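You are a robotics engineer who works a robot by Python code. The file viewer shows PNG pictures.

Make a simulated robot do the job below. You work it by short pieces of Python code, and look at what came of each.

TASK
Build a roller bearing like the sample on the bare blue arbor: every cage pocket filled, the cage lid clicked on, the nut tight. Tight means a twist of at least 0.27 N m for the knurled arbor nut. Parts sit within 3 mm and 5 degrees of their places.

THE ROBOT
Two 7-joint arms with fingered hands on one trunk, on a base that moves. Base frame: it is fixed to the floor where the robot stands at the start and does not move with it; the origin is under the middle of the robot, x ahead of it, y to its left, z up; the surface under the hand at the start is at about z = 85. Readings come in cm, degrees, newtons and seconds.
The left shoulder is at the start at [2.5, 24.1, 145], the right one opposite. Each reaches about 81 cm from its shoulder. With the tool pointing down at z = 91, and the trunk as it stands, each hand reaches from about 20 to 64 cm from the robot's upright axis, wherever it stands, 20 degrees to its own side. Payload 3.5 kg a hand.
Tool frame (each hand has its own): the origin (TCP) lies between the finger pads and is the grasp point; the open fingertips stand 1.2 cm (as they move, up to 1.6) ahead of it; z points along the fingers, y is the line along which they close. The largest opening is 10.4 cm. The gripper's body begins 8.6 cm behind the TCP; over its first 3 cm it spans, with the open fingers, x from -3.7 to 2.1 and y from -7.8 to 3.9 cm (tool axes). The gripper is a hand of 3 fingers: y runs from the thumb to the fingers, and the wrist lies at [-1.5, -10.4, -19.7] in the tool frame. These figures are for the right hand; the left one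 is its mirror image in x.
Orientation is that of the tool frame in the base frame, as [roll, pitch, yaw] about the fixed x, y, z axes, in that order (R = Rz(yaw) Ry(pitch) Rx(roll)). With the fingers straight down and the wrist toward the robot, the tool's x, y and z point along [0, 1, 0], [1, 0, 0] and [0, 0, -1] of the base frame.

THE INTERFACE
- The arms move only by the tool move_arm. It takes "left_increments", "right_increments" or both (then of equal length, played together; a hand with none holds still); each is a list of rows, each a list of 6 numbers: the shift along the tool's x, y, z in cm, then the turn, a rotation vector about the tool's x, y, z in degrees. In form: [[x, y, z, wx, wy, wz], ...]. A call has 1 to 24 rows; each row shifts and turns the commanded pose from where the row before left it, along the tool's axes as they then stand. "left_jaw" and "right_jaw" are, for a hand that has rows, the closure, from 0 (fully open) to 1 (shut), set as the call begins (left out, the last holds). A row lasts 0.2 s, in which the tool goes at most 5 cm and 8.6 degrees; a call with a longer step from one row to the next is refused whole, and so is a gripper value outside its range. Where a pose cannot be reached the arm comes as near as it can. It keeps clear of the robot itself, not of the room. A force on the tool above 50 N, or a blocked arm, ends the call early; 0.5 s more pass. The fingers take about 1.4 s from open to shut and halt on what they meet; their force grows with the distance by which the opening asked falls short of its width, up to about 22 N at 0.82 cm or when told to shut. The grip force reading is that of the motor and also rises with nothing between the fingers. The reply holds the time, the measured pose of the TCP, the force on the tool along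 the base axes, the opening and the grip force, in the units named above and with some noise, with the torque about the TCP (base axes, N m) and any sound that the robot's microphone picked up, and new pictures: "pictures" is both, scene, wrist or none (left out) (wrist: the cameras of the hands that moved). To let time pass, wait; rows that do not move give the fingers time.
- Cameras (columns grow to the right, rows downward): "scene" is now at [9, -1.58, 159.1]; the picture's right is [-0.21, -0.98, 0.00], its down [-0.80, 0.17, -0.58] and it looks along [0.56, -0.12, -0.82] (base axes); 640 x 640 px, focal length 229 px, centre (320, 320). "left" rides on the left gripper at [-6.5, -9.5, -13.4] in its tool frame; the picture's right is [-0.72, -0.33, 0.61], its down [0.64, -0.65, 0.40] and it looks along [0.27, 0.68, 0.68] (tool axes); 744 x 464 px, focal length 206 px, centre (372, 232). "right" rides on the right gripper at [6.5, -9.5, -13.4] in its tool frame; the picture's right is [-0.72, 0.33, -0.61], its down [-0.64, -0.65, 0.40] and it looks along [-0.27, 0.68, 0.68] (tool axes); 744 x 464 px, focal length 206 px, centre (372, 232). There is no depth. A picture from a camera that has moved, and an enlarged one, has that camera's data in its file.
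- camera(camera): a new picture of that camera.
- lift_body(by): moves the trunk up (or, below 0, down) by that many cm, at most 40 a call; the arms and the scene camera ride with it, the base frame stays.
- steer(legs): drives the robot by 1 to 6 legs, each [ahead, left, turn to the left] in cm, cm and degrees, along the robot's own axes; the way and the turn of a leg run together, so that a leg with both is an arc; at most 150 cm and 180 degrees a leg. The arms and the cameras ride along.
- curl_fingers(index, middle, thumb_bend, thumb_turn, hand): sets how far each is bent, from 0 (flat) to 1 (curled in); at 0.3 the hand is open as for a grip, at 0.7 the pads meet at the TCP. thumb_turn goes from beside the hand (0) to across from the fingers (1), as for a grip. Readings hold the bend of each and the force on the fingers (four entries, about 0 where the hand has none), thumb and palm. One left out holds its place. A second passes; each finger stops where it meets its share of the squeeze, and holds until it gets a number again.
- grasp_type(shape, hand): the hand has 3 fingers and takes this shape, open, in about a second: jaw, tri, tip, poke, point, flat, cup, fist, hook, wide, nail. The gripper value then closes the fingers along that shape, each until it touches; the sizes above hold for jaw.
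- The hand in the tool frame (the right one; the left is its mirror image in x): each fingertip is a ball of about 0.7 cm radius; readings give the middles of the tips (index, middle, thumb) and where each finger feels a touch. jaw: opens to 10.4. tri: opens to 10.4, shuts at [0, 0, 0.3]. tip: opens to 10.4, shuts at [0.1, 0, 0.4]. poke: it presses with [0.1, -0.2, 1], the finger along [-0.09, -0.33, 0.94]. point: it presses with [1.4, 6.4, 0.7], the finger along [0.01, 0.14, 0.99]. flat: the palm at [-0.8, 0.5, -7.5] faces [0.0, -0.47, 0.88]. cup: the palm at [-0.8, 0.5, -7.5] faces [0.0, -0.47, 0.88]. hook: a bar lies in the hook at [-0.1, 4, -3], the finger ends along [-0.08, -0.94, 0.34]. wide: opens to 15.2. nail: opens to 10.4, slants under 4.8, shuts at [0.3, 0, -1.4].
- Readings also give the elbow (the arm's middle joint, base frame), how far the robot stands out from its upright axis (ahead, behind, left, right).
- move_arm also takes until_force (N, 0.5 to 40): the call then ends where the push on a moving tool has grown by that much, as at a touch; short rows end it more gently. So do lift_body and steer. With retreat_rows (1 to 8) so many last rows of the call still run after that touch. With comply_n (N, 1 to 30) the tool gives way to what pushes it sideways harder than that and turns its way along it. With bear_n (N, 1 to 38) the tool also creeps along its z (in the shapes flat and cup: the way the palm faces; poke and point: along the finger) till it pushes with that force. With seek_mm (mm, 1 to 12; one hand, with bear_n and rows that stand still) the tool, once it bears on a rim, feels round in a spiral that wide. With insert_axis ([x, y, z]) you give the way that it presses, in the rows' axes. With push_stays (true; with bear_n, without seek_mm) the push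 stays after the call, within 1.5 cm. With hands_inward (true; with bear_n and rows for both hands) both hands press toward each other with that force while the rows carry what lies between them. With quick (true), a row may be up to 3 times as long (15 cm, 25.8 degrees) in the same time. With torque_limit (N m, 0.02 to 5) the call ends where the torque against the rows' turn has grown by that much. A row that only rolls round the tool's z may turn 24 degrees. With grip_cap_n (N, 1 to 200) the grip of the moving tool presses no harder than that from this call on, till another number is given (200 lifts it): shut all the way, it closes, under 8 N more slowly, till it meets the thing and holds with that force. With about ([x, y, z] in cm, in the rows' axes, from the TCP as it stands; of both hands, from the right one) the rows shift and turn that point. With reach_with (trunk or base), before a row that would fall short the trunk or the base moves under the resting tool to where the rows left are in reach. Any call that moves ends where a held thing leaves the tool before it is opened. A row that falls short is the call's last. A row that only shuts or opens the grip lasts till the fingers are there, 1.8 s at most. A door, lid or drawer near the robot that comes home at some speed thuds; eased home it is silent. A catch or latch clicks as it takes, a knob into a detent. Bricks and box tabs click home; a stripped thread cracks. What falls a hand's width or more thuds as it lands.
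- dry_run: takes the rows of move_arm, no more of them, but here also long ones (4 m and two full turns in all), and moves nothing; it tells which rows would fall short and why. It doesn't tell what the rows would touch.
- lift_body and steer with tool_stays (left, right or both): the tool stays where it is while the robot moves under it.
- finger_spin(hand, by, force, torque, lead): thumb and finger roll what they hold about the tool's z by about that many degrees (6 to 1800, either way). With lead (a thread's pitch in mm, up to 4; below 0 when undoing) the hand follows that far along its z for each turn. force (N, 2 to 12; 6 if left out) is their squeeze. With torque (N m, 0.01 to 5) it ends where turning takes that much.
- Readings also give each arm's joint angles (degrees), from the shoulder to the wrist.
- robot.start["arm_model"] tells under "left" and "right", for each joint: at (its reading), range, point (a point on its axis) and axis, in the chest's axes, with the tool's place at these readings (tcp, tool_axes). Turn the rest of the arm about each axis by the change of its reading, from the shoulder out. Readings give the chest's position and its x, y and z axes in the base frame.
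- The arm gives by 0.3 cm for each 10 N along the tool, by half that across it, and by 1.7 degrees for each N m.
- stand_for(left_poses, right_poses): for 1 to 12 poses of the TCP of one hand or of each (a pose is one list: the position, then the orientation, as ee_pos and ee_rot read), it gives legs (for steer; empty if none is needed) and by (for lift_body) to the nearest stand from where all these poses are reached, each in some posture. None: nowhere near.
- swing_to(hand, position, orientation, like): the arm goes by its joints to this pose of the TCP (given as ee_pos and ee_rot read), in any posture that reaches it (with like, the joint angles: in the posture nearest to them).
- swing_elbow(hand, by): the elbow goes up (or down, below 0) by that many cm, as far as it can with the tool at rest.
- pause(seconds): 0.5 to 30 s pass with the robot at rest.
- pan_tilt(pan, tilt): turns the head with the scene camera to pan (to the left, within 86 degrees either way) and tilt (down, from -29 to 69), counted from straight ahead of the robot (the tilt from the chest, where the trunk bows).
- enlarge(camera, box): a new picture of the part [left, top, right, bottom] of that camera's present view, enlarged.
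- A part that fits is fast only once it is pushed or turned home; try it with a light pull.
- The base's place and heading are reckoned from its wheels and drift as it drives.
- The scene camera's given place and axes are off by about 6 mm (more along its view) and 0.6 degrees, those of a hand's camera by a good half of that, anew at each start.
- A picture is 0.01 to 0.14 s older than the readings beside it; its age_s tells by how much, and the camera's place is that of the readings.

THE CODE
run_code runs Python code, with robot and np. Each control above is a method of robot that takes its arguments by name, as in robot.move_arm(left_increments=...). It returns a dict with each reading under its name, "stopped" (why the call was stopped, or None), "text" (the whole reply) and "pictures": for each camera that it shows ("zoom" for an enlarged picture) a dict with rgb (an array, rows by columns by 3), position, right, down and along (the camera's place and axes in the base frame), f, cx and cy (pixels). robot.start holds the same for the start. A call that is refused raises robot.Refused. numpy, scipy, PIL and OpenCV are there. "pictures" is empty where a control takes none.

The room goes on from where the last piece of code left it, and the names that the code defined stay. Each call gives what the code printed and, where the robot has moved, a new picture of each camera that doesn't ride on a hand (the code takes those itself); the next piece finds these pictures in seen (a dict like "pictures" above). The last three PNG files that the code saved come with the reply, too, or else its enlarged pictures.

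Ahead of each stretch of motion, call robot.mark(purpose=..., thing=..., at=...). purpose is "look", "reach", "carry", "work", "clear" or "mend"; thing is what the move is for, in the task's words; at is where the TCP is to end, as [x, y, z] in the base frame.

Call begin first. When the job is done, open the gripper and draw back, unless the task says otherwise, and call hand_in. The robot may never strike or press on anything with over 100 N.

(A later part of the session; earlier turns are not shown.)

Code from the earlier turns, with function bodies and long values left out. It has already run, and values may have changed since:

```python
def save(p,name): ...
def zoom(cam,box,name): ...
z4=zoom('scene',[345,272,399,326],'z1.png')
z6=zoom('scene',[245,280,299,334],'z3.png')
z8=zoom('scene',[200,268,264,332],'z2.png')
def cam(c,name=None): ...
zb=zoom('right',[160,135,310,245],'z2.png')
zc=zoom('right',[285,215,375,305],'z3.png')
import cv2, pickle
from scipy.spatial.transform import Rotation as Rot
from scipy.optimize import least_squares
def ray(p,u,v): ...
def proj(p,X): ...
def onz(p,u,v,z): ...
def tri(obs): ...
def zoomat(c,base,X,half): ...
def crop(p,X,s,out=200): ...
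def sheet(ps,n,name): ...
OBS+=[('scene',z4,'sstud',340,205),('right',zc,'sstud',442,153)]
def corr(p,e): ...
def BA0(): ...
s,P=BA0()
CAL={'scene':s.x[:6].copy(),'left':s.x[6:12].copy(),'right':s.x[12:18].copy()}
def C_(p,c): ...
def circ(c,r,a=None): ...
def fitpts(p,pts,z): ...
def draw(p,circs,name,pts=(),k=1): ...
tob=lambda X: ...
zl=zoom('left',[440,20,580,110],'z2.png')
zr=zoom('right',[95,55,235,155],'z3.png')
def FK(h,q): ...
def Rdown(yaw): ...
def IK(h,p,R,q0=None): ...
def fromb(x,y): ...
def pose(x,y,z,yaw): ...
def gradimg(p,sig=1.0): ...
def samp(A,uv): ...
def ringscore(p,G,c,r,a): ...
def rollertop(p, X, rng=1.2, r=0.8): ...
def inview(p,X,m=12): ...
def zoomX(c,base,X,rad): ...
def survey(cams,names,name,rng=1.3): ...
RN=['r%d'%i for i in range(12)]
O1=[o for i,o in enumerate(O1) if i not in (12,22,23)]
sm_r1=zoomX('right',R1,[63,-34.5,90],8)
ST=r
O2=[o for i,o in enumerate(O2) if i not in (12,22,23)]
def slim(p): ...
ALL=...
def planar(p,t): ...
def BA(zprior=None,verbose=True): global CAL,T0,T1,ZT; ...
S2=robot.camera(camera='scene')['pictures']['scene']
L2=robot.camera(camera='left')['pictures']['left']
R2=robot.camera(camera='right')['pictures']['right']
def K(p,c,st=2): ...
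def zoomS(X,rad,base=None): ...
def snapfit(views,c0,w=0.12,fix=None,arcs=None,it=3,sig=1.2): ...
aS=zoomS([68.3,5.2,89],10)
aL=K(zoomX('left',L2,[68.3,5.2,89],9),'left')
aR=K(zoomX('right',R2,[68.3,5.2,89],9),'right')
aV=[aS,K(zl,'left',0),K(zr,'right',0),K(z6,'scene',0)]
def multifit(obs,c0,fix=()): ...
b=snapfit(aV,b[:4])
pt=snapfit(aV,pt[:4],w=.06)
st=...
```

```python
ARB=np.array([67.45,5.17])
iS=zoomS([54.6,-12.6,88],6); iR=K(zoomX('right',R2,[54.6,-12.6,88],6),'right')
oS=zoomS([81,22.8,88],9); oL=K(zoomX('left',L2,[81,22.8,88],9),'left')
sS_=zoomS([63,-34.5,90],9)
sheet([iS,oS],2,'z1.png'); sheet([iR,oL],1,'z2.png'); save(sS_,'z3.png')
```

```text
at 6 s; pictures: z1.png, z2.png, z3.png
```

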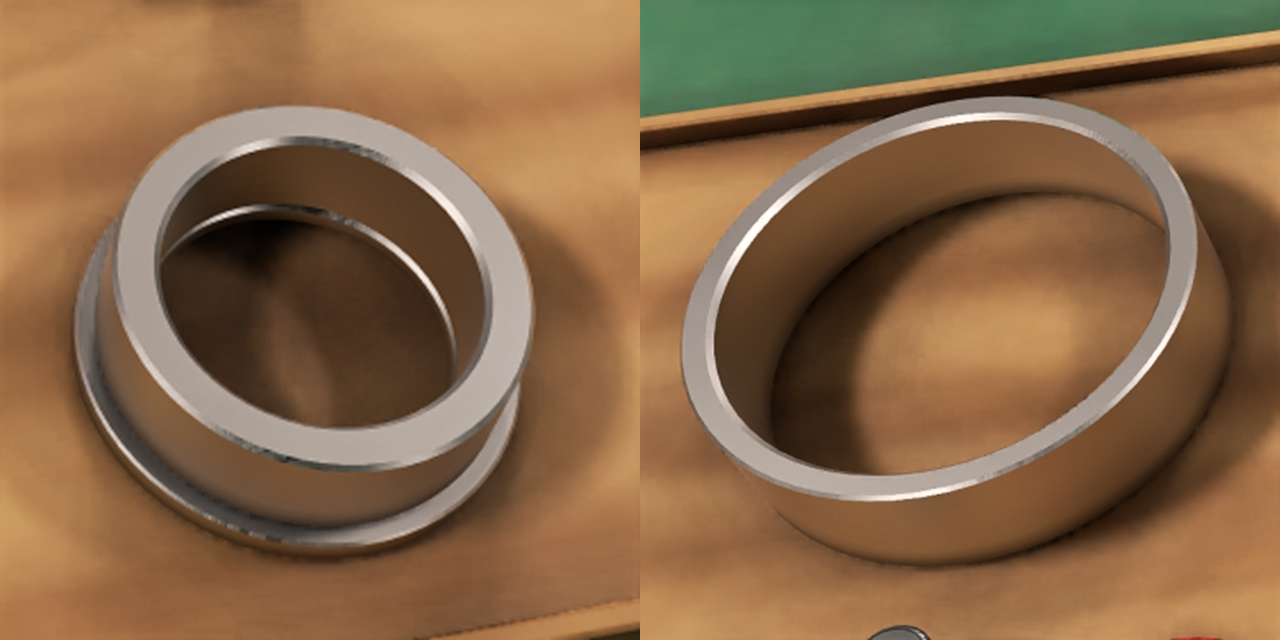

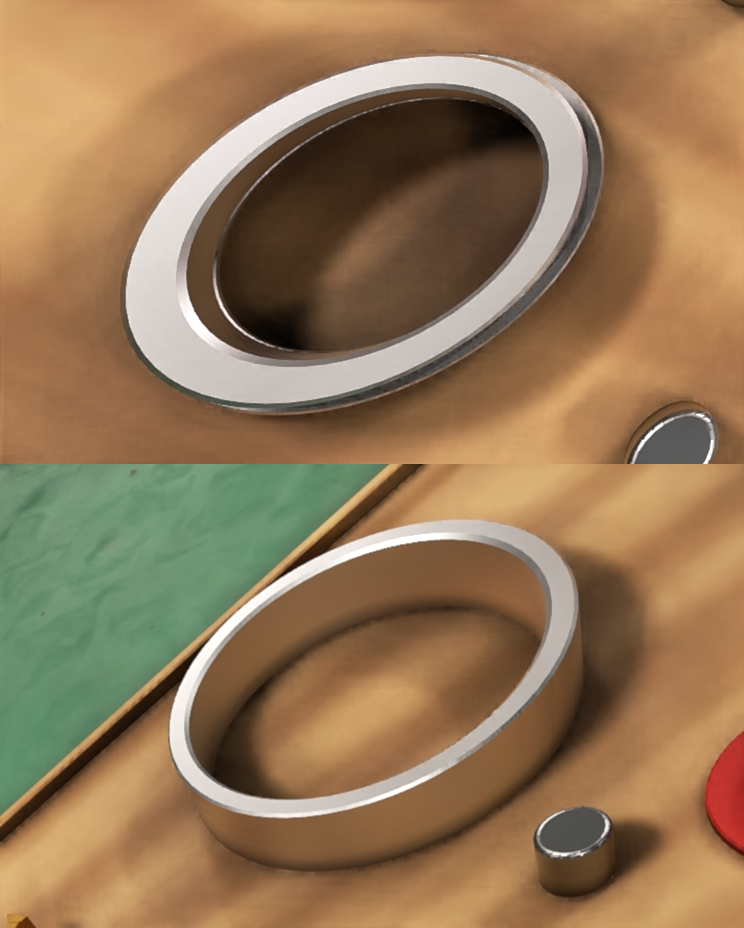

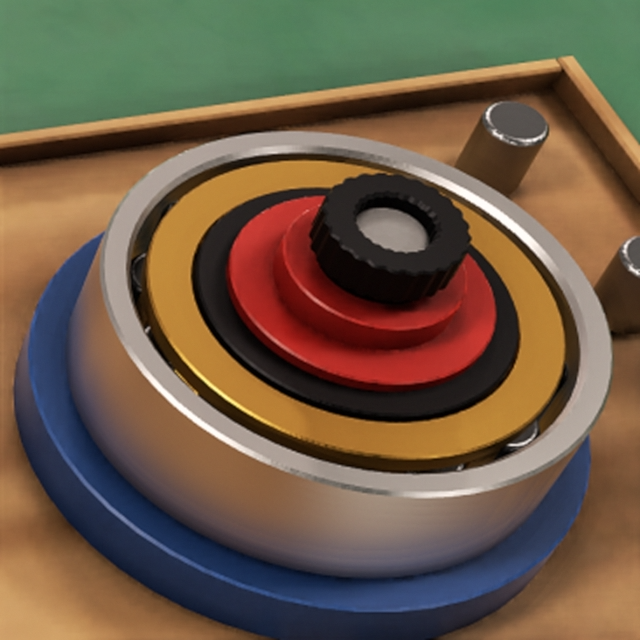

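```python
def off(pts,du=0,dv=0): return [(u-du,v-dv) for u,v in pts]
iR0=K(zb,'right',0)
a=multifit([(iS,[(155,255),(300,136),(492,300),(350,431),(200,357),(440,190)]),(iR,[(176,280),(440,83),(549,165),(280,367),(300,120),(450,300)])],[54.6,-12.6,89,3]); a=snapfit([iS,iR,iR0],a[:4],w=.06); print('inner top hole',a); INN=a[:3].copy()
b=snapfit([iS,iR,iR0],[*a[:3],3.8],w=.07); print('inner top out',b)
print('flange edge',multifit([(iS,[(75,325),(330,556),(160,490),(470,500)]),(iR,[(604,165),(280,415),(500,310)])],[*a[:2],86.3,4.2],fix=(0,1)))
print('race bottom',multifit([(iS,[(330,527),(200,487),(440,488)])],[*a[:2],86.3,3.92],fix=(0,1,3)))
print('bore bottom',multifit([(iS,[(280,207),(400,245)])],[*a[:2],86.3,3.02],fix=(0,1,3)))
o1=multifit([(oS,off([(705,345),(990,112),(1175,235),(880,476),(800,190),(1080,410)],640)),(oL,off([(184,730),(450,533),(551,605),(270,800),(300,580),(450,750)],0,464))],[81,22.8,90,6]); o1=snapfit([oS,oL,K(z8,'scene',0)],o1[:4],w=.06); print('outer top hole',o1); OUT=o1[:3].copy()
o2=snapfit([oS,oL,K(z8,'scene',0)],[*o1[:3],6.6],w=.08); print('outer top out',o2)
print('outer bottom',multifit([(oS,off([(930,566),(1100,510),(800,530)],640)),(oL,off([(310,870),(480,815)],0,464))],[*o1[:2],86,6.6],fix=(0,1,3)))
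sR=K(zc,'right',0); sR1=K(sm_r1,'right',1); sS0=K(z4,'scene',0); sV=[sS_,sR,sR1,sS0]
smp={}
smp['lid']=multifit([(sS_,[(146,275),(400,460),(567,350),(290,160)]),(sR,[(276,160),(430,310),(524,210),(380,54)]),(sR1,[(229,270),(380,66)])],[63,-34.5,91.5,5.5])
cx,cy=smp['lid'][:2]
smp['outer']=multifit([(sS_,[(103,262),(420,490),(611,360),(280,132)]),(sR,[(248,160),(430,341),(541,210),(370,29)]),(sR1,[(191,270),(370,33)])],[cx,cy,91.5,6.5])
smp['black']=multifit([(sS_,[(195,270),(390,419),(518,340),(290,188)]),(sR,[(312,160),(420,279),(370,82)]),(sR1,[(272,250),(390,102)])],[cx,cy,91.5,4.2])
smp['redfl']=multifit([(sS_,[(229,265),(390,385),(496,320)]),(sR,[(335,160),(420,257),(390,93)]),(sR1,[(301,240),(400,121)])],[cx,cy,92,3.4],fix=(0,1))
smp['redhub']=multifit([(sS_,[(281,250),(385,331),(467,285)]),(sR,[(371,150),(430,222)]),(sR1,[(349,240),(420,152)])],[cx,cy,92,2.4],fix=(0,1))
smp['nut']=multifit([(sS_,[(322,215),(400,277),(470,235),(385,174)]),(sR,[(406,145),(450,193),(488,160),(440,107)])],[cx,cy,94,1.9],fix=(0,1))
smp['stud']=multifit([(sS_,[(358,229),(427,236),(395,207)]),(sR,[(422,152),(462,157),(441,132),(445,175)])],[cx,cy,94,.9],fix=(0,1))
for k,v in smp.items(): print(k,v)
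sheet([draw(iS,[a,b],None),draw(oS,[o1,o2],None)],2,'z1.png'); _=draw(sS_,list(smp.values()),'z2.png')
```

```text
inner top hole [ 55.   -12.57  89.05   3.07   0.01 120.  ]
inner top out [ 54.98 -12.64  88.94   3.79   0.01 238.  ]
flange edge [ 55.   -12.57  86.22   4.17   0.35]
race bottom [ 55.   -12.57  86.86   3.92   0.06]
bore bottom [ 55.   -12.57  86.67   3.02   0.08]
outer top hole [ 81.46  22.88  89.52   6.09   0.01 189.  ]
outer top out [ 81.49  22.89  89.5    6.69   0.01 165.  ]
outer bottom [81.46 22.88 85.92  6.6   0.16]
lid [ 62.91 -34.56  91.23   5.56   0.1 ]
outer [ 62.92 -34.51  91.27   6.66   0.08]
black [ 62.94 -34.6   91.33   4.28   0.05]
redfl [ 62.91 -34.56  91.8    3.5    0.06]
redhub [ 62.91 -34.56  92.65   2.38   0.14]
nut [ 62.91 -34.56  94.18   1.86   0.11]
stud [ 62.91 -34.56  93.91   0.91   0.06]
at 6 s; pictures: z1.png, z2.png
```

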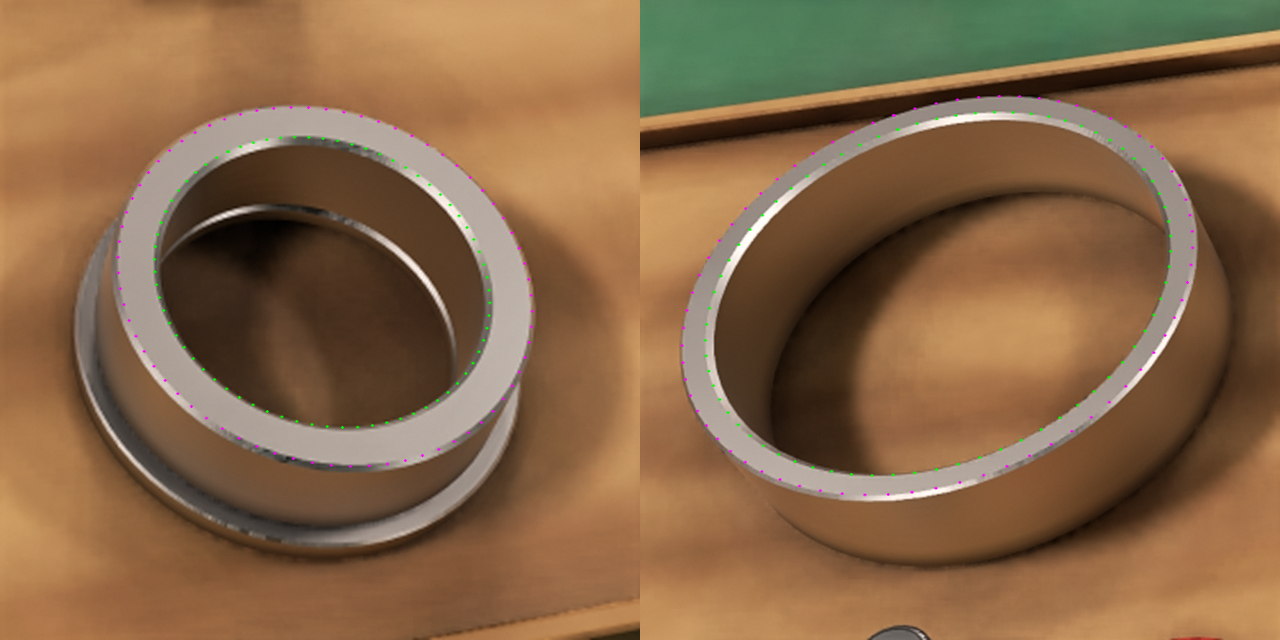

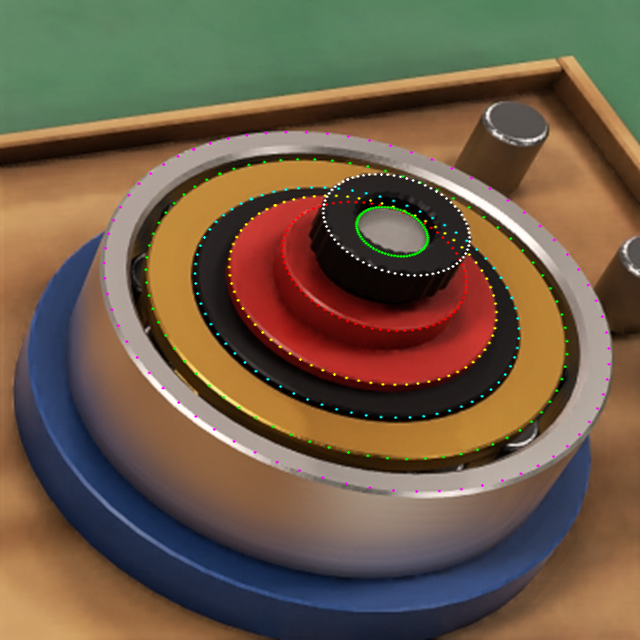

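```python
cS=zoomS([86,42,87],8.5); cL=K(zoomX('left',L2,[86,42,87],7),'left')
lS=zoomS([72,-14.6,88],7); lR=K(zoomX('right',R2,[72,-14.6,88],6),'right')
bS=zoomS([75,53,88],7); bL=K(zoomX('left',L2,[75,53,88],5),'left')
sheet([cS,lS],2,'z1.png'); sheet([cL,lR,bL],1,'z2.png'); 
rS=zoomS([66.6,21.5,87],5); nS=zoomS([79.6,-3,87],4)
sheet([bS,rS,nS],3,'z3.png')
```

```text
at 6 s; pictures: z1.png, z2.png, z3.png
```

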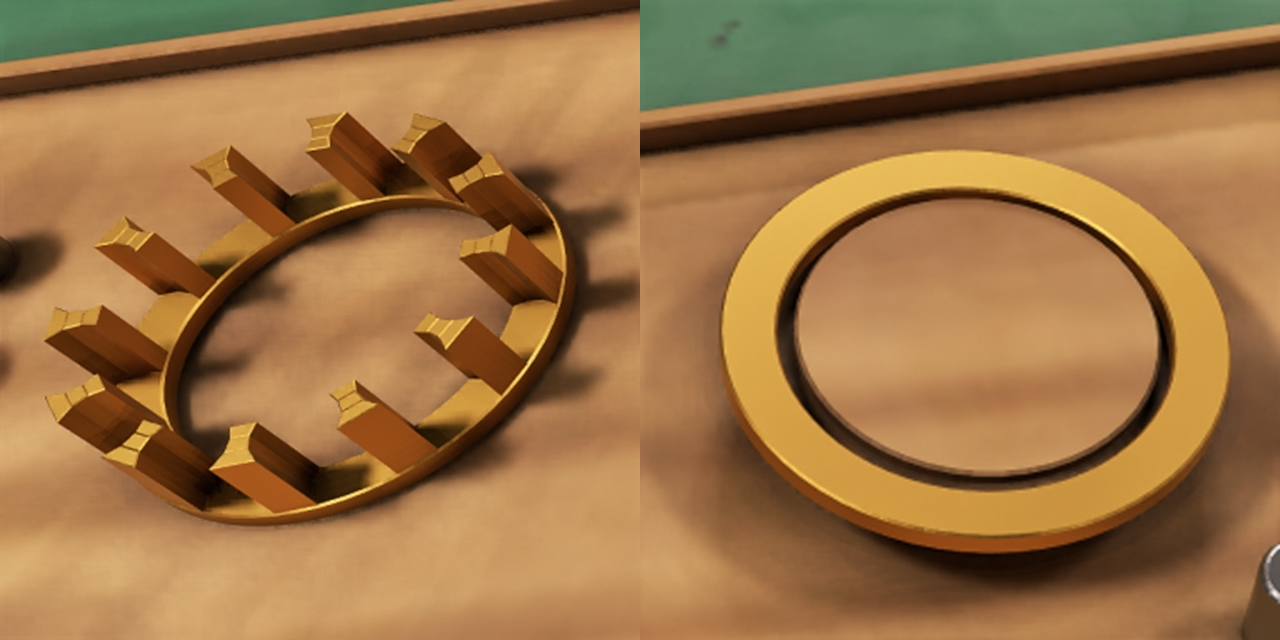

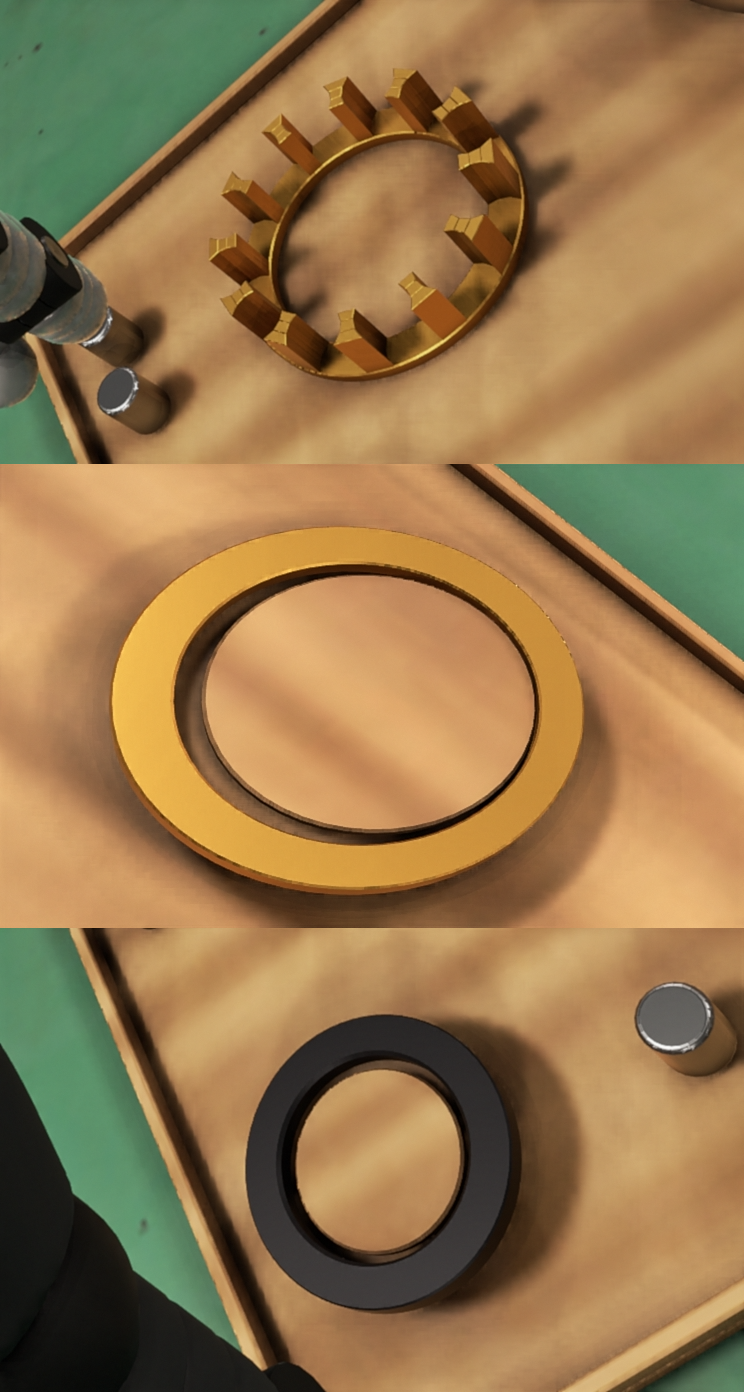

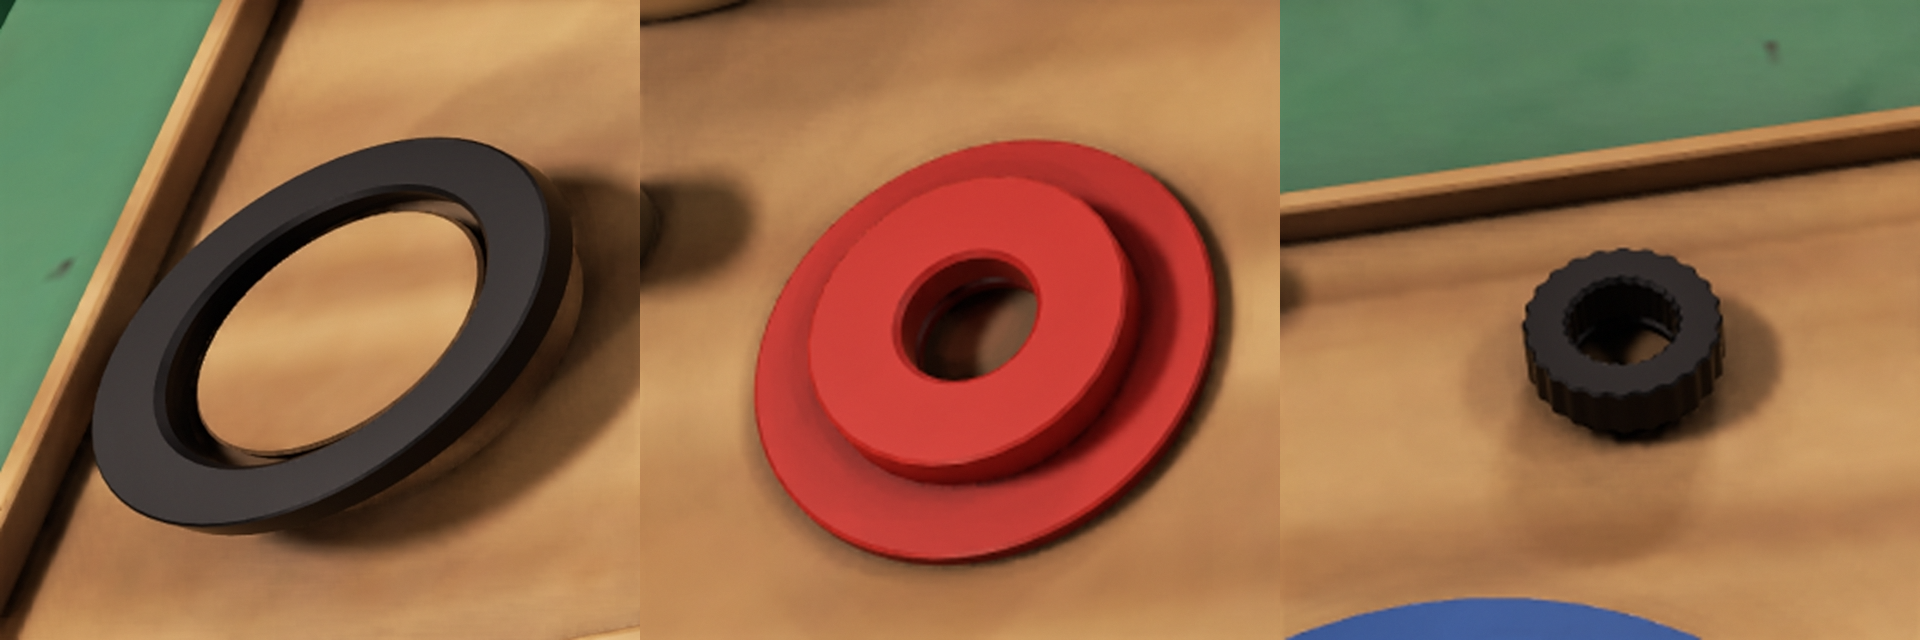

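```python
l1=multifit([(lS,off([(723,320),(960,151),(1228,355),(1000,534)],640)),(lR,off([(113,705),(345,527),(582,715),(345,887)],0,464))],[72,-14.6,88,5.5]); l1=snapfit([lS,lR,K(zb,'right',0)],l1[:4],w=.08); print('lid out',l1); LID=l1[:3].copy()
l2=snapfit([lS,lR],[*l1[:3],4.35],w=.08); print('lid in',l2)
print('lid bottom',multifit([(lS,off([(1000,553),(850,515)],640))],[*l1[:2],87.5,l1[3]],fix=(0,1,3)))
print('lid boss',multifit([(lS,off([(799,320),(1158,345),(990,471)],640)),(lR,off([(207,700),(534,710),(370,828)],0,464))],[72,-14.6,88,4]))
b1=multifit([(bS,[(94,420),(440,138),(545,240),(200,523),(420,430)]),(bL,off([(247,1165),(385,1015),(509,1160),(370,1308)],0,928))],[75,53,88,4.2]); b1=snapfit([bS,bL],b1[:4],w=.08); print('black out',b1); BLK=b1[:3].copy()
b2=snapfit([bS,bL],[*b1[:3],3.15],w=.08); print('black in',b2)
print('black bottom',multifit([(bS,[(250,534),(460,425),(570,260)])],[*b1[:2],87.5,4.27],fix=(0,1,3)))
rL=K(zoomX('left',L2,[66.6,21.5,87],4),'left')
r1=multifit([(rS,off([(810,345),(1000,177),(1125,290),(930,463)],640))],[66.6,21.5,87.2,2.4],fix=(2,)); r1=snapfit([rS,rL],r1[:4],w=.2,sig=2); print('red hub',r1); RED=r1[:3].copy()
r2=snapfit([rS,rL],[*r1[:2],86.3,3.5],w=.15); print('red flange',r2)
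nR=K(zoomX('right',R2,[79.6,-3,87],3),'right'); nL=K(zoomX('left',L2,[79.6,-3,87],3),'left')
n1=multifit([(nS,off([(1526,320),(1625,250),(1720,318),(1625,395)],1280)),(aR,[(481,192),(520,171),(567,201),(530,224)]),(aL,[(214,100),(300,52),(275,105),(250,68)])],[79.6,-3,87.4,1.9]); print('nut',n1); NUT=n1[:3].copy()
ps=[(327,132),(420,133),(477,177),(488,247),(443,328),(347,398),(238,446),(133,440),(78,399),(75,321),(124,238),(214,164)]
pl_=[(340,90),(402,83),(451,104),(479,153),(462,226),(412,285),(349,322),(283,325),(238,298),(224,246),(237,185),(277,128)]
T=np.array([tri([(cS,*a),(cL,*b)])[0] for a,b in zip(ps,pl_)]); print(T.mean(0),T.std(0)[2])
CAG=T.mean(0); d=T[:,:2]-CAG[:2]; print(np.linalg.norm(d,axis=1),np.degrees(np.arctan2(d[:,1],d[:,0]))%30)
c1=snapfit([cS,cL],[*CAG[:2],86.45,4.3],w=.12,arcs=(110,250),fix=(0,1)); print('cage in',c1)
c2=snapfit([cS,cL],[*CAG[:2],86.45,5.55],w=.12,arcs=(-70,70),fix=(0,1)); print('cage out',c2)
sheet([draw(cS,[c1,c2],None,T),draw(lS,[l1,l2],None)],2,'z1.png'); sheet([draw(bS,[b1,b2],None),draw(rS,[r1,r2],None),draw(nS,[n1],None)],3,'z2.png')
```

```text
lid out [ 71.88 -14.61  88.09   5.47   0.02 202.  ]
lid in [ 71.85 -14.58  88.13   4.3    0.02 120.  ]
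lid bottom [ 71.88 -14.61  87.62   5.47   0.08]
lid boss [ 72.08 -14.81  87.93   3.89   0.01]
black out [ 75.01  52.93  88.2    4.23   0.01 139.  ]
black in [ 74.97  52.91  88.25   3.11   0.02 154.  ]
black bottom [75.01 52.93 87.63  4.27  0.08]
red hub [ 66.79  21.49  87.12   2.37   0.03 180.  ]
red flange [ 66.8   21.51  86.25   3.48   0.02 163.  ]
nut [79.6  -3.09 87.31  1.87  0.18]
[85.85 41.86 88.99] 2.4434479527307897
[3.2  4.56 4.98 4.42 2.47 1.46 3.37 4.78 4.92 3.82 2.18 1.68] [28.03 13.49  1.27 17.31 29.88  4.22 20.79  9.16  2.64 24.39  1.41 14.45]
cage in [85.85 41.86 86.71  4.18  0.01 75.  ]
cage out [85.85 41.86 86.54  5.64  0.02 60.  ]
at 6 s; pictures: z1.png, z2.png
```

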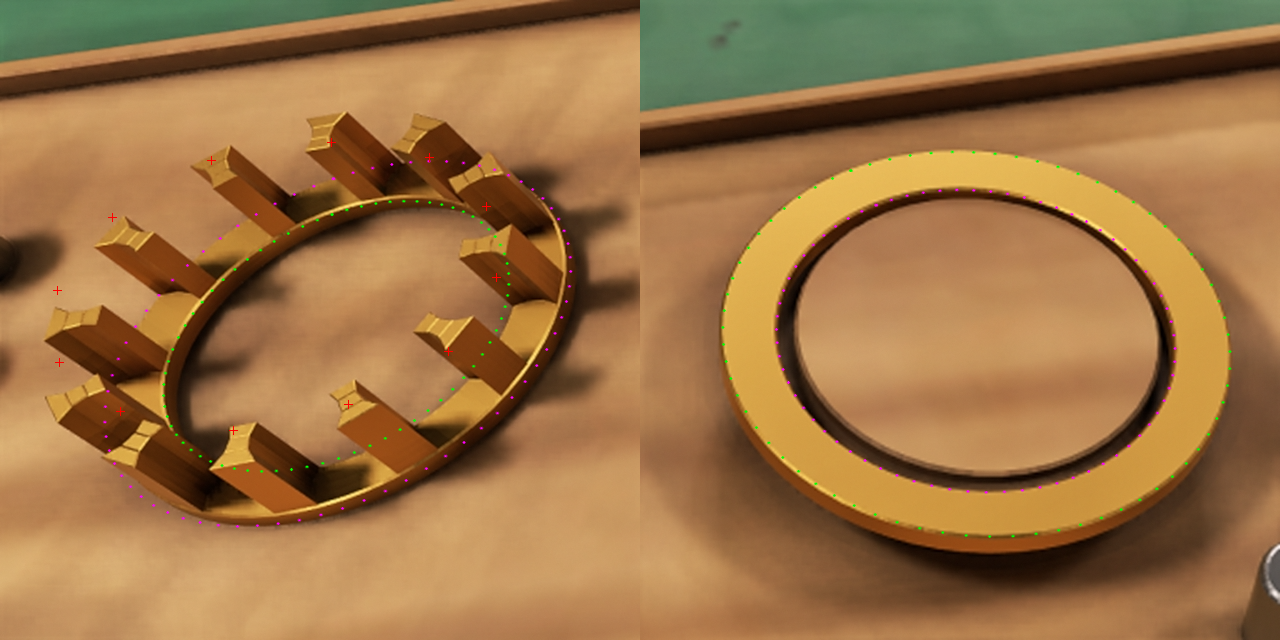

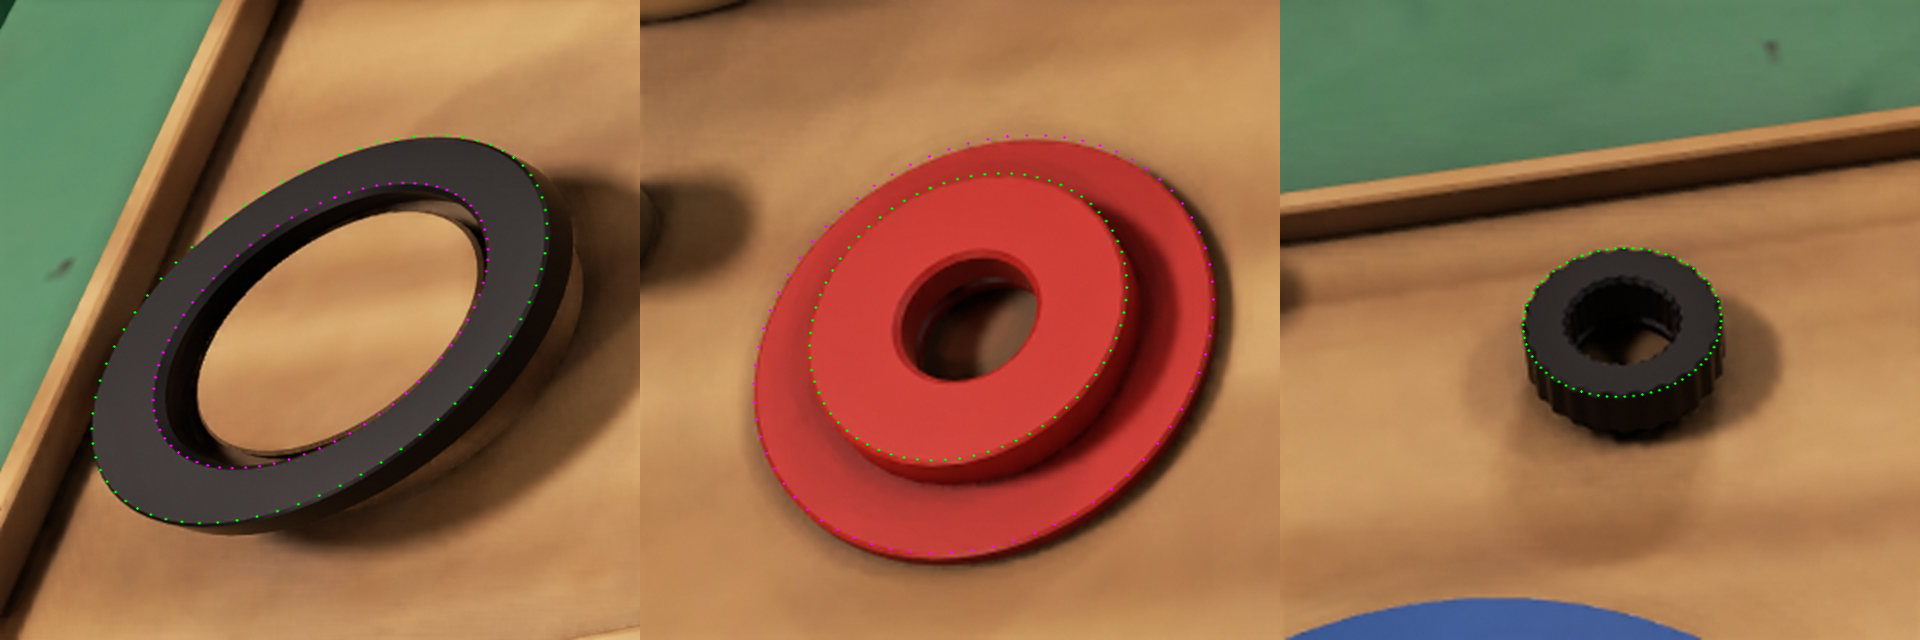

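```python
for sh in (-1,1):
    T=np.array([tri([(cS,*a),(cL,*b)])[0] for a,b in zip(ps,np.roll(pl_,sh,0))]); print(sh,T.mean(0),T.std(0)[2])
    if T.std(0)[2]<0.3:
        CAG=T.mean(0); d=T[:,:2]-CAG[:2]; print(np.linalg.norm(d,axis=1),np.degrees(np.arctan2(d[:,1],d[:,0]))%30)
def rect(p,c,half,n=800):
    # top view: image up = +x, image left = +y
    g=(np.arange(n)+.5)/n*2*half-half
    X=np.stack([c[0]-g[:,None]+0*g[None],c[1]-g[None]+0*g[:,None],np.full((n,n),c[2])],-1)
    uv=proj(p,X).astype(np.float32)
    im=cv2.remap(np.ascontiguousarray(p['rgb']),uv[...,0]-.5,uv[...,1]-.5,cv2.INTER_CUBIC)
    D=1e4
    return dict(rgb=im,position=np.array([c[0],c[1],c[2]+D]),right=np.array([0,-1.,0]),down=np.array([-1.,0,0]),along=np.array([0,0,-1.]),f=D*n/(2*half),cx=n/2,cy=n/2)
sheet([rect(cS,CAG,6.5),rect(cL,CAG,6.5)],2,'z1.png')
```

```text
-1 [85.77 41.9  88.88] 4.806280133912518
1 [86.11 41.88 88.95] 0.09428372001555337
[5.07 4.94 4.9  4.9  5.04 4.81 4.85 4.95 4.9  5.01 4.92 5.04] [17.   15.15 15.68 16.89 16.4  16.16 16.33 18.44 17.54 16.04 17.83 17.15]
at 6 s; pictures: z1.png
```

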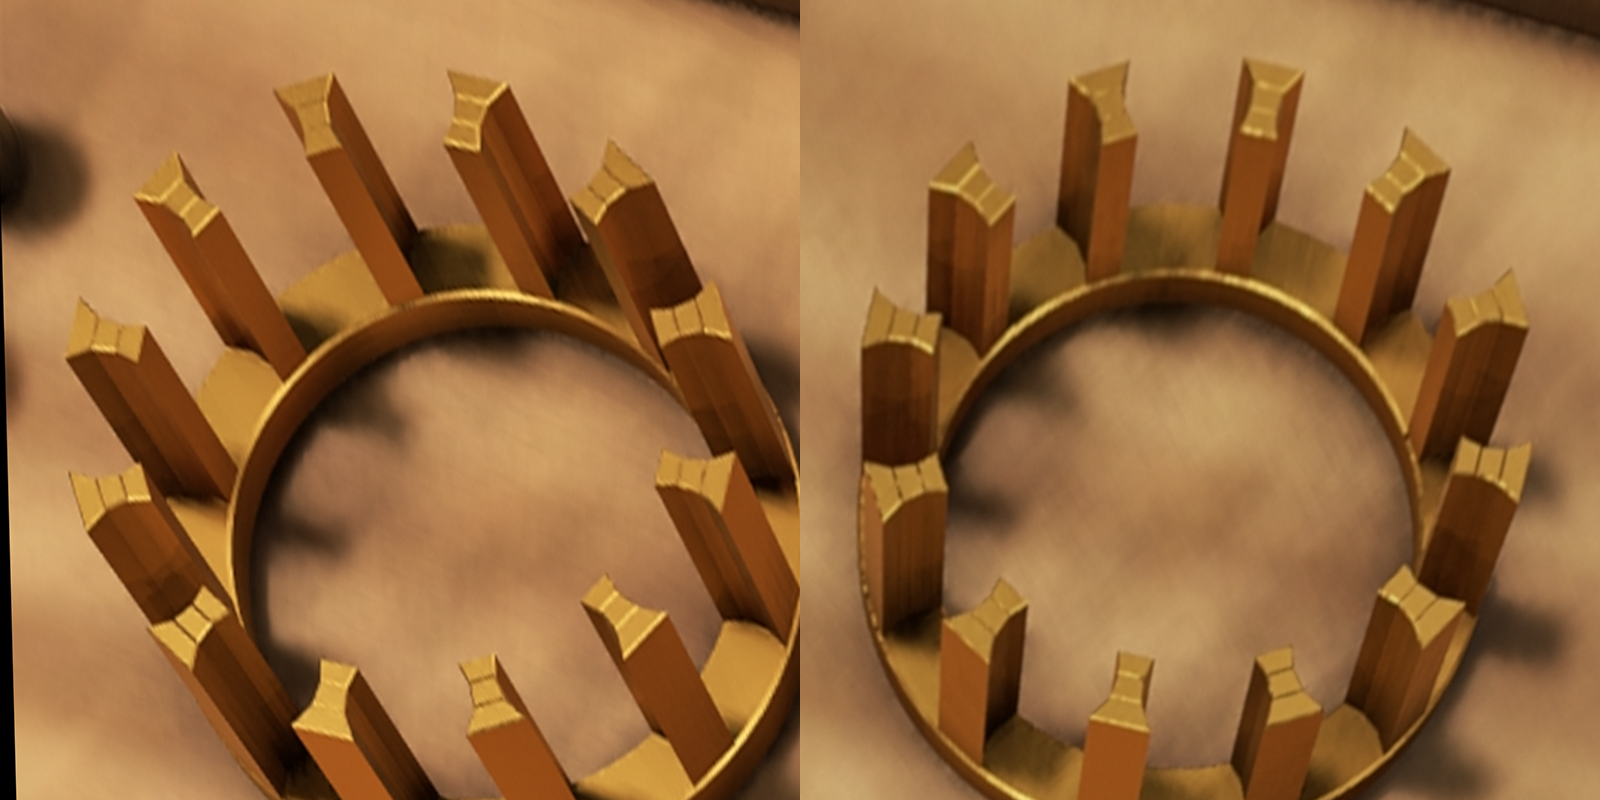

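```python
from scipy.interpolate import BSpline
from scipy.spatial.transform import Slerp
def upd(r):
    global ST
    ST=r; return r
def pos(h): return np.array(ST[h+'_ee_pos'],float)
def rot(h): return Rot.from_euler('xyz',ST[h+'_ee_rot'],degrees=True).as_matrix()
def RY(y): return Rdown(y)    # y = heading of the tool's y axis in the base frame
def curve(p0,R0,pts,R1,v=3.5,w=7.0,n=None,rspan=(0,1)):
    cp=np.array([p0]+[np.asarray(x,float) for x in pts]); k=min(2,len(cp)-1)
    t=np.r_[[0]*k,np.linspace(0,1,len(cp)-k+1),[1]*k]; sp=BSpline(t,cp,k)
    u=np.linspace(0,1,400); Pp=sp(u); s=np.r_[0,np.cumsum(np.linalg.norm(np.diff(Pp,axis=0),axis=1))]
    ang=np.degrees(np.linalg.norm(Rot.from_matrix(R0.T@R1).as_rotvec()))
    if n is None: n=int(max(np.ceil(s[-1]/v*1.25+0.5),np.ceil(ang/w*1.25/(rspan[1]-rspan[0])),1))
    tt=np.linspace(0,1,1001); vel=np.clip(np.minimum(tt,1-tt)/0.2,0,1); e=np.cumsum(vel); e=(e-e[0])/(e[-1]-e[0])
    f=np.interp(np.arange(1,n+1)/n,tt,e)
    Pn=np.stack([np.interp(f*s[-1],s,Pp[:,i]) for i in range(3)],1) if s[-1]>1e-6 else np.tile(cp[-1],(n,1))
    fr=np.clip((f-rspan[0])/(rspan[1]-rspan[0]),0,1)
    Rn=Slerp([0,1],Rot.from_matrix([R0,R1]))(fr).as_matrix()
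    return list(zip(Pn,Rn))
def torows(p0,R0,poses):
    rows=[]
    for p,R in poses:
        rows.append([float(x) for x in np.r_[R0.T@(p-p0),np.degrees(Rot.from_matrix(R0.T@R).as_rotvec())]]); p0,R0=p,R
    return rows
def show(r,h):
    print('t',r['time_s'],'stopped',r['stopped'],h,r[h+'_ee_pos'],r[h+'_ee_rot'],'F',r[h+'_ft_force'],'T',r[h+'_ft_torque'],'w',r[h+'_gripper_width'],r[h+'_gripper_force'],'tips',r[h+'_fingertips'],'ff',r[h+'_finger forces'],'q',r[h+'_joint angles'])
    known=('time_s','left_','right_','trunk travel','robot x','stands out','chest ','head pan')
    for l in r['text'].split('\n'):
        if not l.startswith(known) or 'touch' in l: print('   >',l)
def go(h,pts,yaw=None,jaw=None,v=3.5,n=None,hold=0,R1=None,rspan=(0,1),dry=False,**kw):
    p0,R0=pos(h),rot(h)
    if R1 is None: R1=R0 if yaw is None else RY(yaw)
    rows=torows(p0,R0,curve(p0,R0,pts,R1,v,n=n,rspan=rspan))+[[0.]*6]*hold
    if dry: print(len(rows),robot.dry_run(**{h+'_increments':rows})['text']); return
    a={h+'_increments':rows}
    if jaw is not None: a[h+'_jaw']=float(jaw)
    r=upd(robot.move_arm(**a,**kw)); show(r,h); return r
def mark(p,t,at): robot.mark(purpose=p,thing=t,at=[float(x) for x in at])
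hov=[INN[0]-.03,INN[1]+.1,94.5]
go('right',[[hov[0]+1,hov[1]-2,104],hov],yaw=12,dry=True)
mark('reach','inner ring',[*INN[:2],88.7])
r=go('right',[[hov[0]+1,hov[1]-2,104],hov],yaw=12,jaw=0.03,pictures='wrist')
save(r['pictures']['right'],'r.png')
```

```text
10 every row is in reach
right fingertips at the last pose, as now bent (base frame): [[60.5, -10.6, 94.1], [60.9, -12.3, 94.0], [49.2, -13.7, 94.3]]
t 8.1 stopped None right [55.03, -12.37, 94.46] [-179.8, -0.1, 101.9] F [-0.4, -0.2, 0.9] T [0.03, 0.01, -0.03] w 9.43 0.1 tips [[0.61, 5.72, 0.21], [-1.11, 5.85, 0.36], [0.01, -5.8, 0.24]] ff [0.1, 0.1, 0.0, 0.1, 0.1, 0.0] q [13.5, 50.4, -21.8, 139.1, 39.9, -78.5, 24.0]
   > right joints allow a turn about the tool's z of: [50.0, -230.0]
at 8 s; pictures: scene, r.png
```

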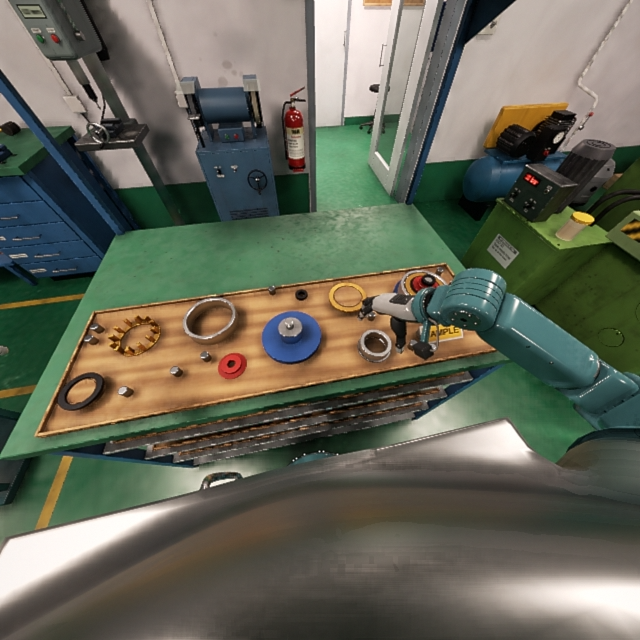

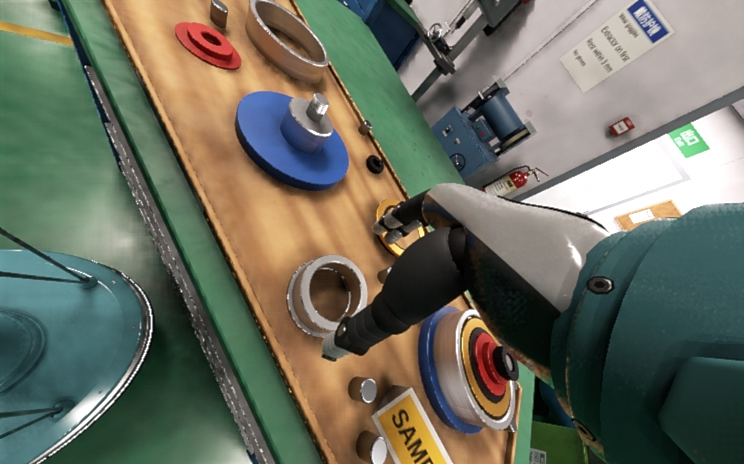

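```python
O3=survey(['right'],['r4','r5','r7','r8'],'z1.png',0.6)
S3=robot.camera(camera='scene')['pictures']['scene']
def tipsW(h): return pos(h)+np.array(ST[h+'_fingertips'])@rot(h).T
def drawballs(p,Xs,r=.7):
    im=np.ascontiguousarray(p['rgb']).copy()
    for X in Xs:
        d=X-p['position']; d/=np.linalg.norm(d); a=np.cross(d,[0,0,1]); a/=np.linalg.norm(a); b=np.cross(d,a)
        t=np.linspace(0,2*np.pi,40)
        for u,v in proj(p,X+r*(np.cos(t)[:,None]*a+np.sin(t)[:,None]*b)): cv2.circle(im,(int((u-.5)*16),int((v-.5)*16)),12,(0,255,0),-1,cv2.LINE_AA,4)
    return dict(p,rgb=im)
tw=tipsW('right')
sheet([drawballs(zoomS(tw[0],4,S3),tw),drawballs(zoomS(tw[2],4,S3),tw)],2,'z2.png')
R3=robot.camera(camera='right')['pictures']['right']
sheet([drawballs(K(zoomX('right',R3,tw[0],2),'right'),tw),drawballs(K(zoomX('right',R3,tw[2],2),'right'),tw)],1,'z3.png')
```

```text
0 right r5 [-0.43 -0.28  0.  ] 4.34
1 right r7 [-0.1  -0.13  0.  ] 3.51
2 right r8 [-0.1  -0.16  0.  ] 3.43
at 12 s; pictures: z1.png, z2.png, z3.png
```

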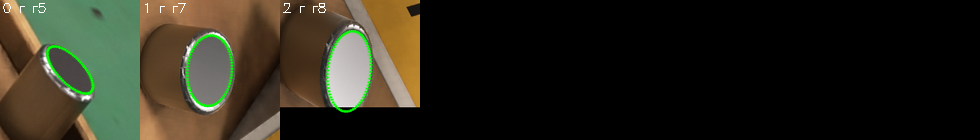

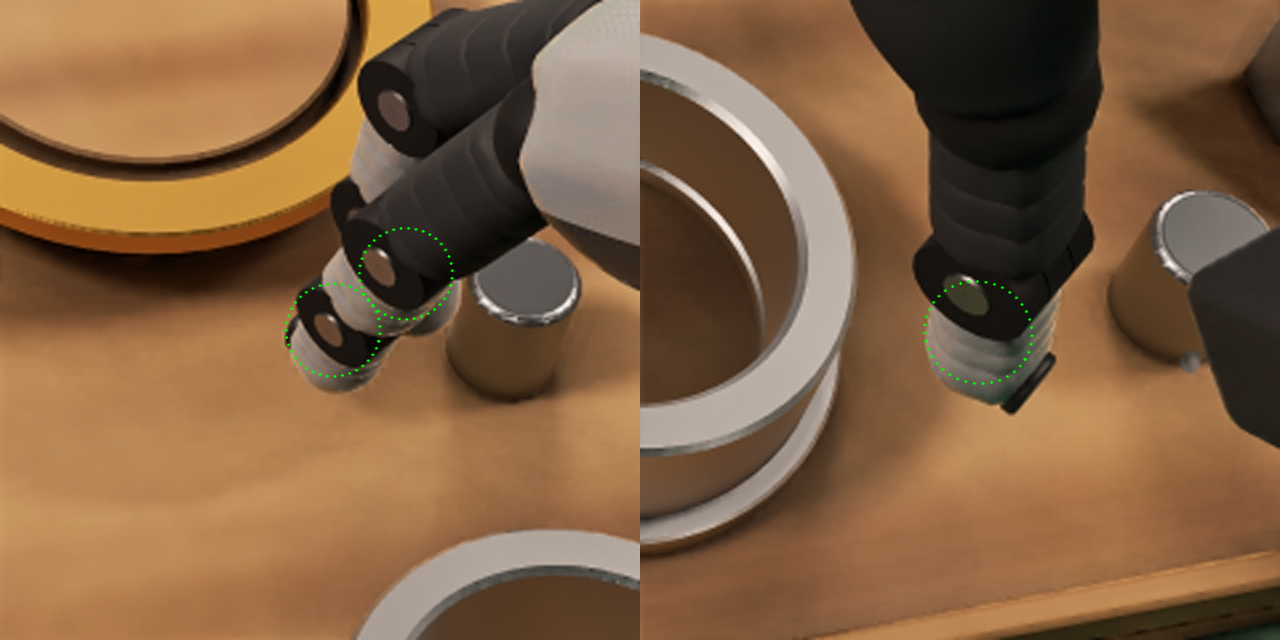

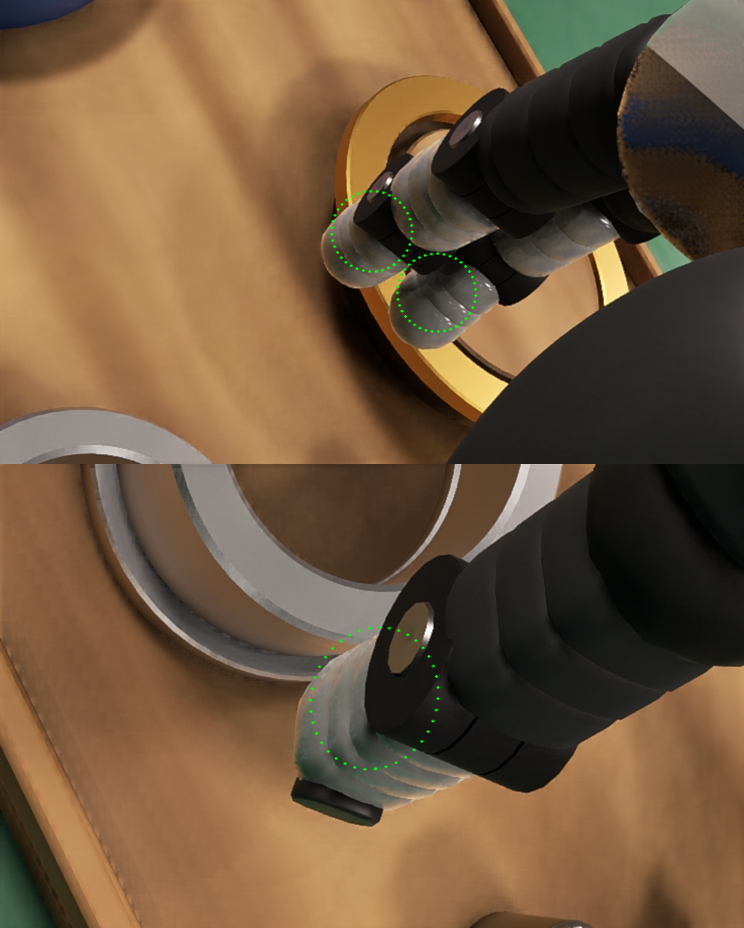

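```python
def fresh(c='scene'):
    r=robot.camera(camera=c); 
    if 'right_ee_pos' in r: upd(r)
    return r['pictures'][c]
R3=fresh('right'); show(ST,'right')
NV=[3]
def addobs(O):
    NV[0]+=1
    ALL.extend([(c,slim(p),n,u,v,2,c+str(NV[0])) for c,p,n,u,v in O])
# disc landmarks: stud top
P['stud']=np.array([*ARB,93.93])
def disc(c,base,n,r,rng=.4,st=2,z=None):
    z=z or zoomX(c,base,P[n],3); k=K(z,c,st); X,S=rollertop(k,P[n],rng,r); u,v=proj(k,X); print(c,n,X-P[n],round(S,2))
    ppc=k['f']/((X-k['position'])@k['along'])
    return (c,z,n,u,v),draw(crop(k,X,int(2*ppc),200),[[*X,r]],None)
o,t1=disc('right',R3,'stud',.87); o2,t2=disc('scene',S3,'stud',.87)
o3,t3=disc('left',None,'stud',.87,st=0,z=zl); o4,t4=disc('right',None,'stud',.87,st=0,z=zr)
sheet([t1,t2,t3,t4],4,'z1.png')
iR3=K(zoomX('right',R3,INN,5),'right')
a=snapfit([iR3],[*INN[:2],89.0,3.1],w=.15,fix=(2,)); print(a); _=draw(iR3,[a],'z2.png')
```

```text
t 8.1 stopped None right [55.03, -12.37, 94.46] [-179.8, -0.1, 101.9] F [-0.4, -0.2, 0.9] T [0.03, 0.01, -0.03] w 9.43 0.1 tips [[0.61, 5.72, 0.21], [-1.11, 5.85, 0.36], [0.01, -5.8, 0.24]] ff [0.1, 0.1, 0.0, 0.1, 0.1, 0.0] q [13.5, 50.4, -21.8, 139.1, 39.9, -78.5, 24.0]
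   > right joints allow a turn about the tool's z of: [50.0, -230.0]
right stud [-0.15 -0.21  0.  ] 3.86
scene stud [ 0.06 -0.01  0.  ] 3.74
left stud [-0.07 -0.08  0.  ] 5.68
right stud [0.05 0.07 0.  ] 5.12
[ 54.9  -12.72  89.     3.02   0.02  76.  ]
at 15 s; pictures: z1.png, z2.png
```

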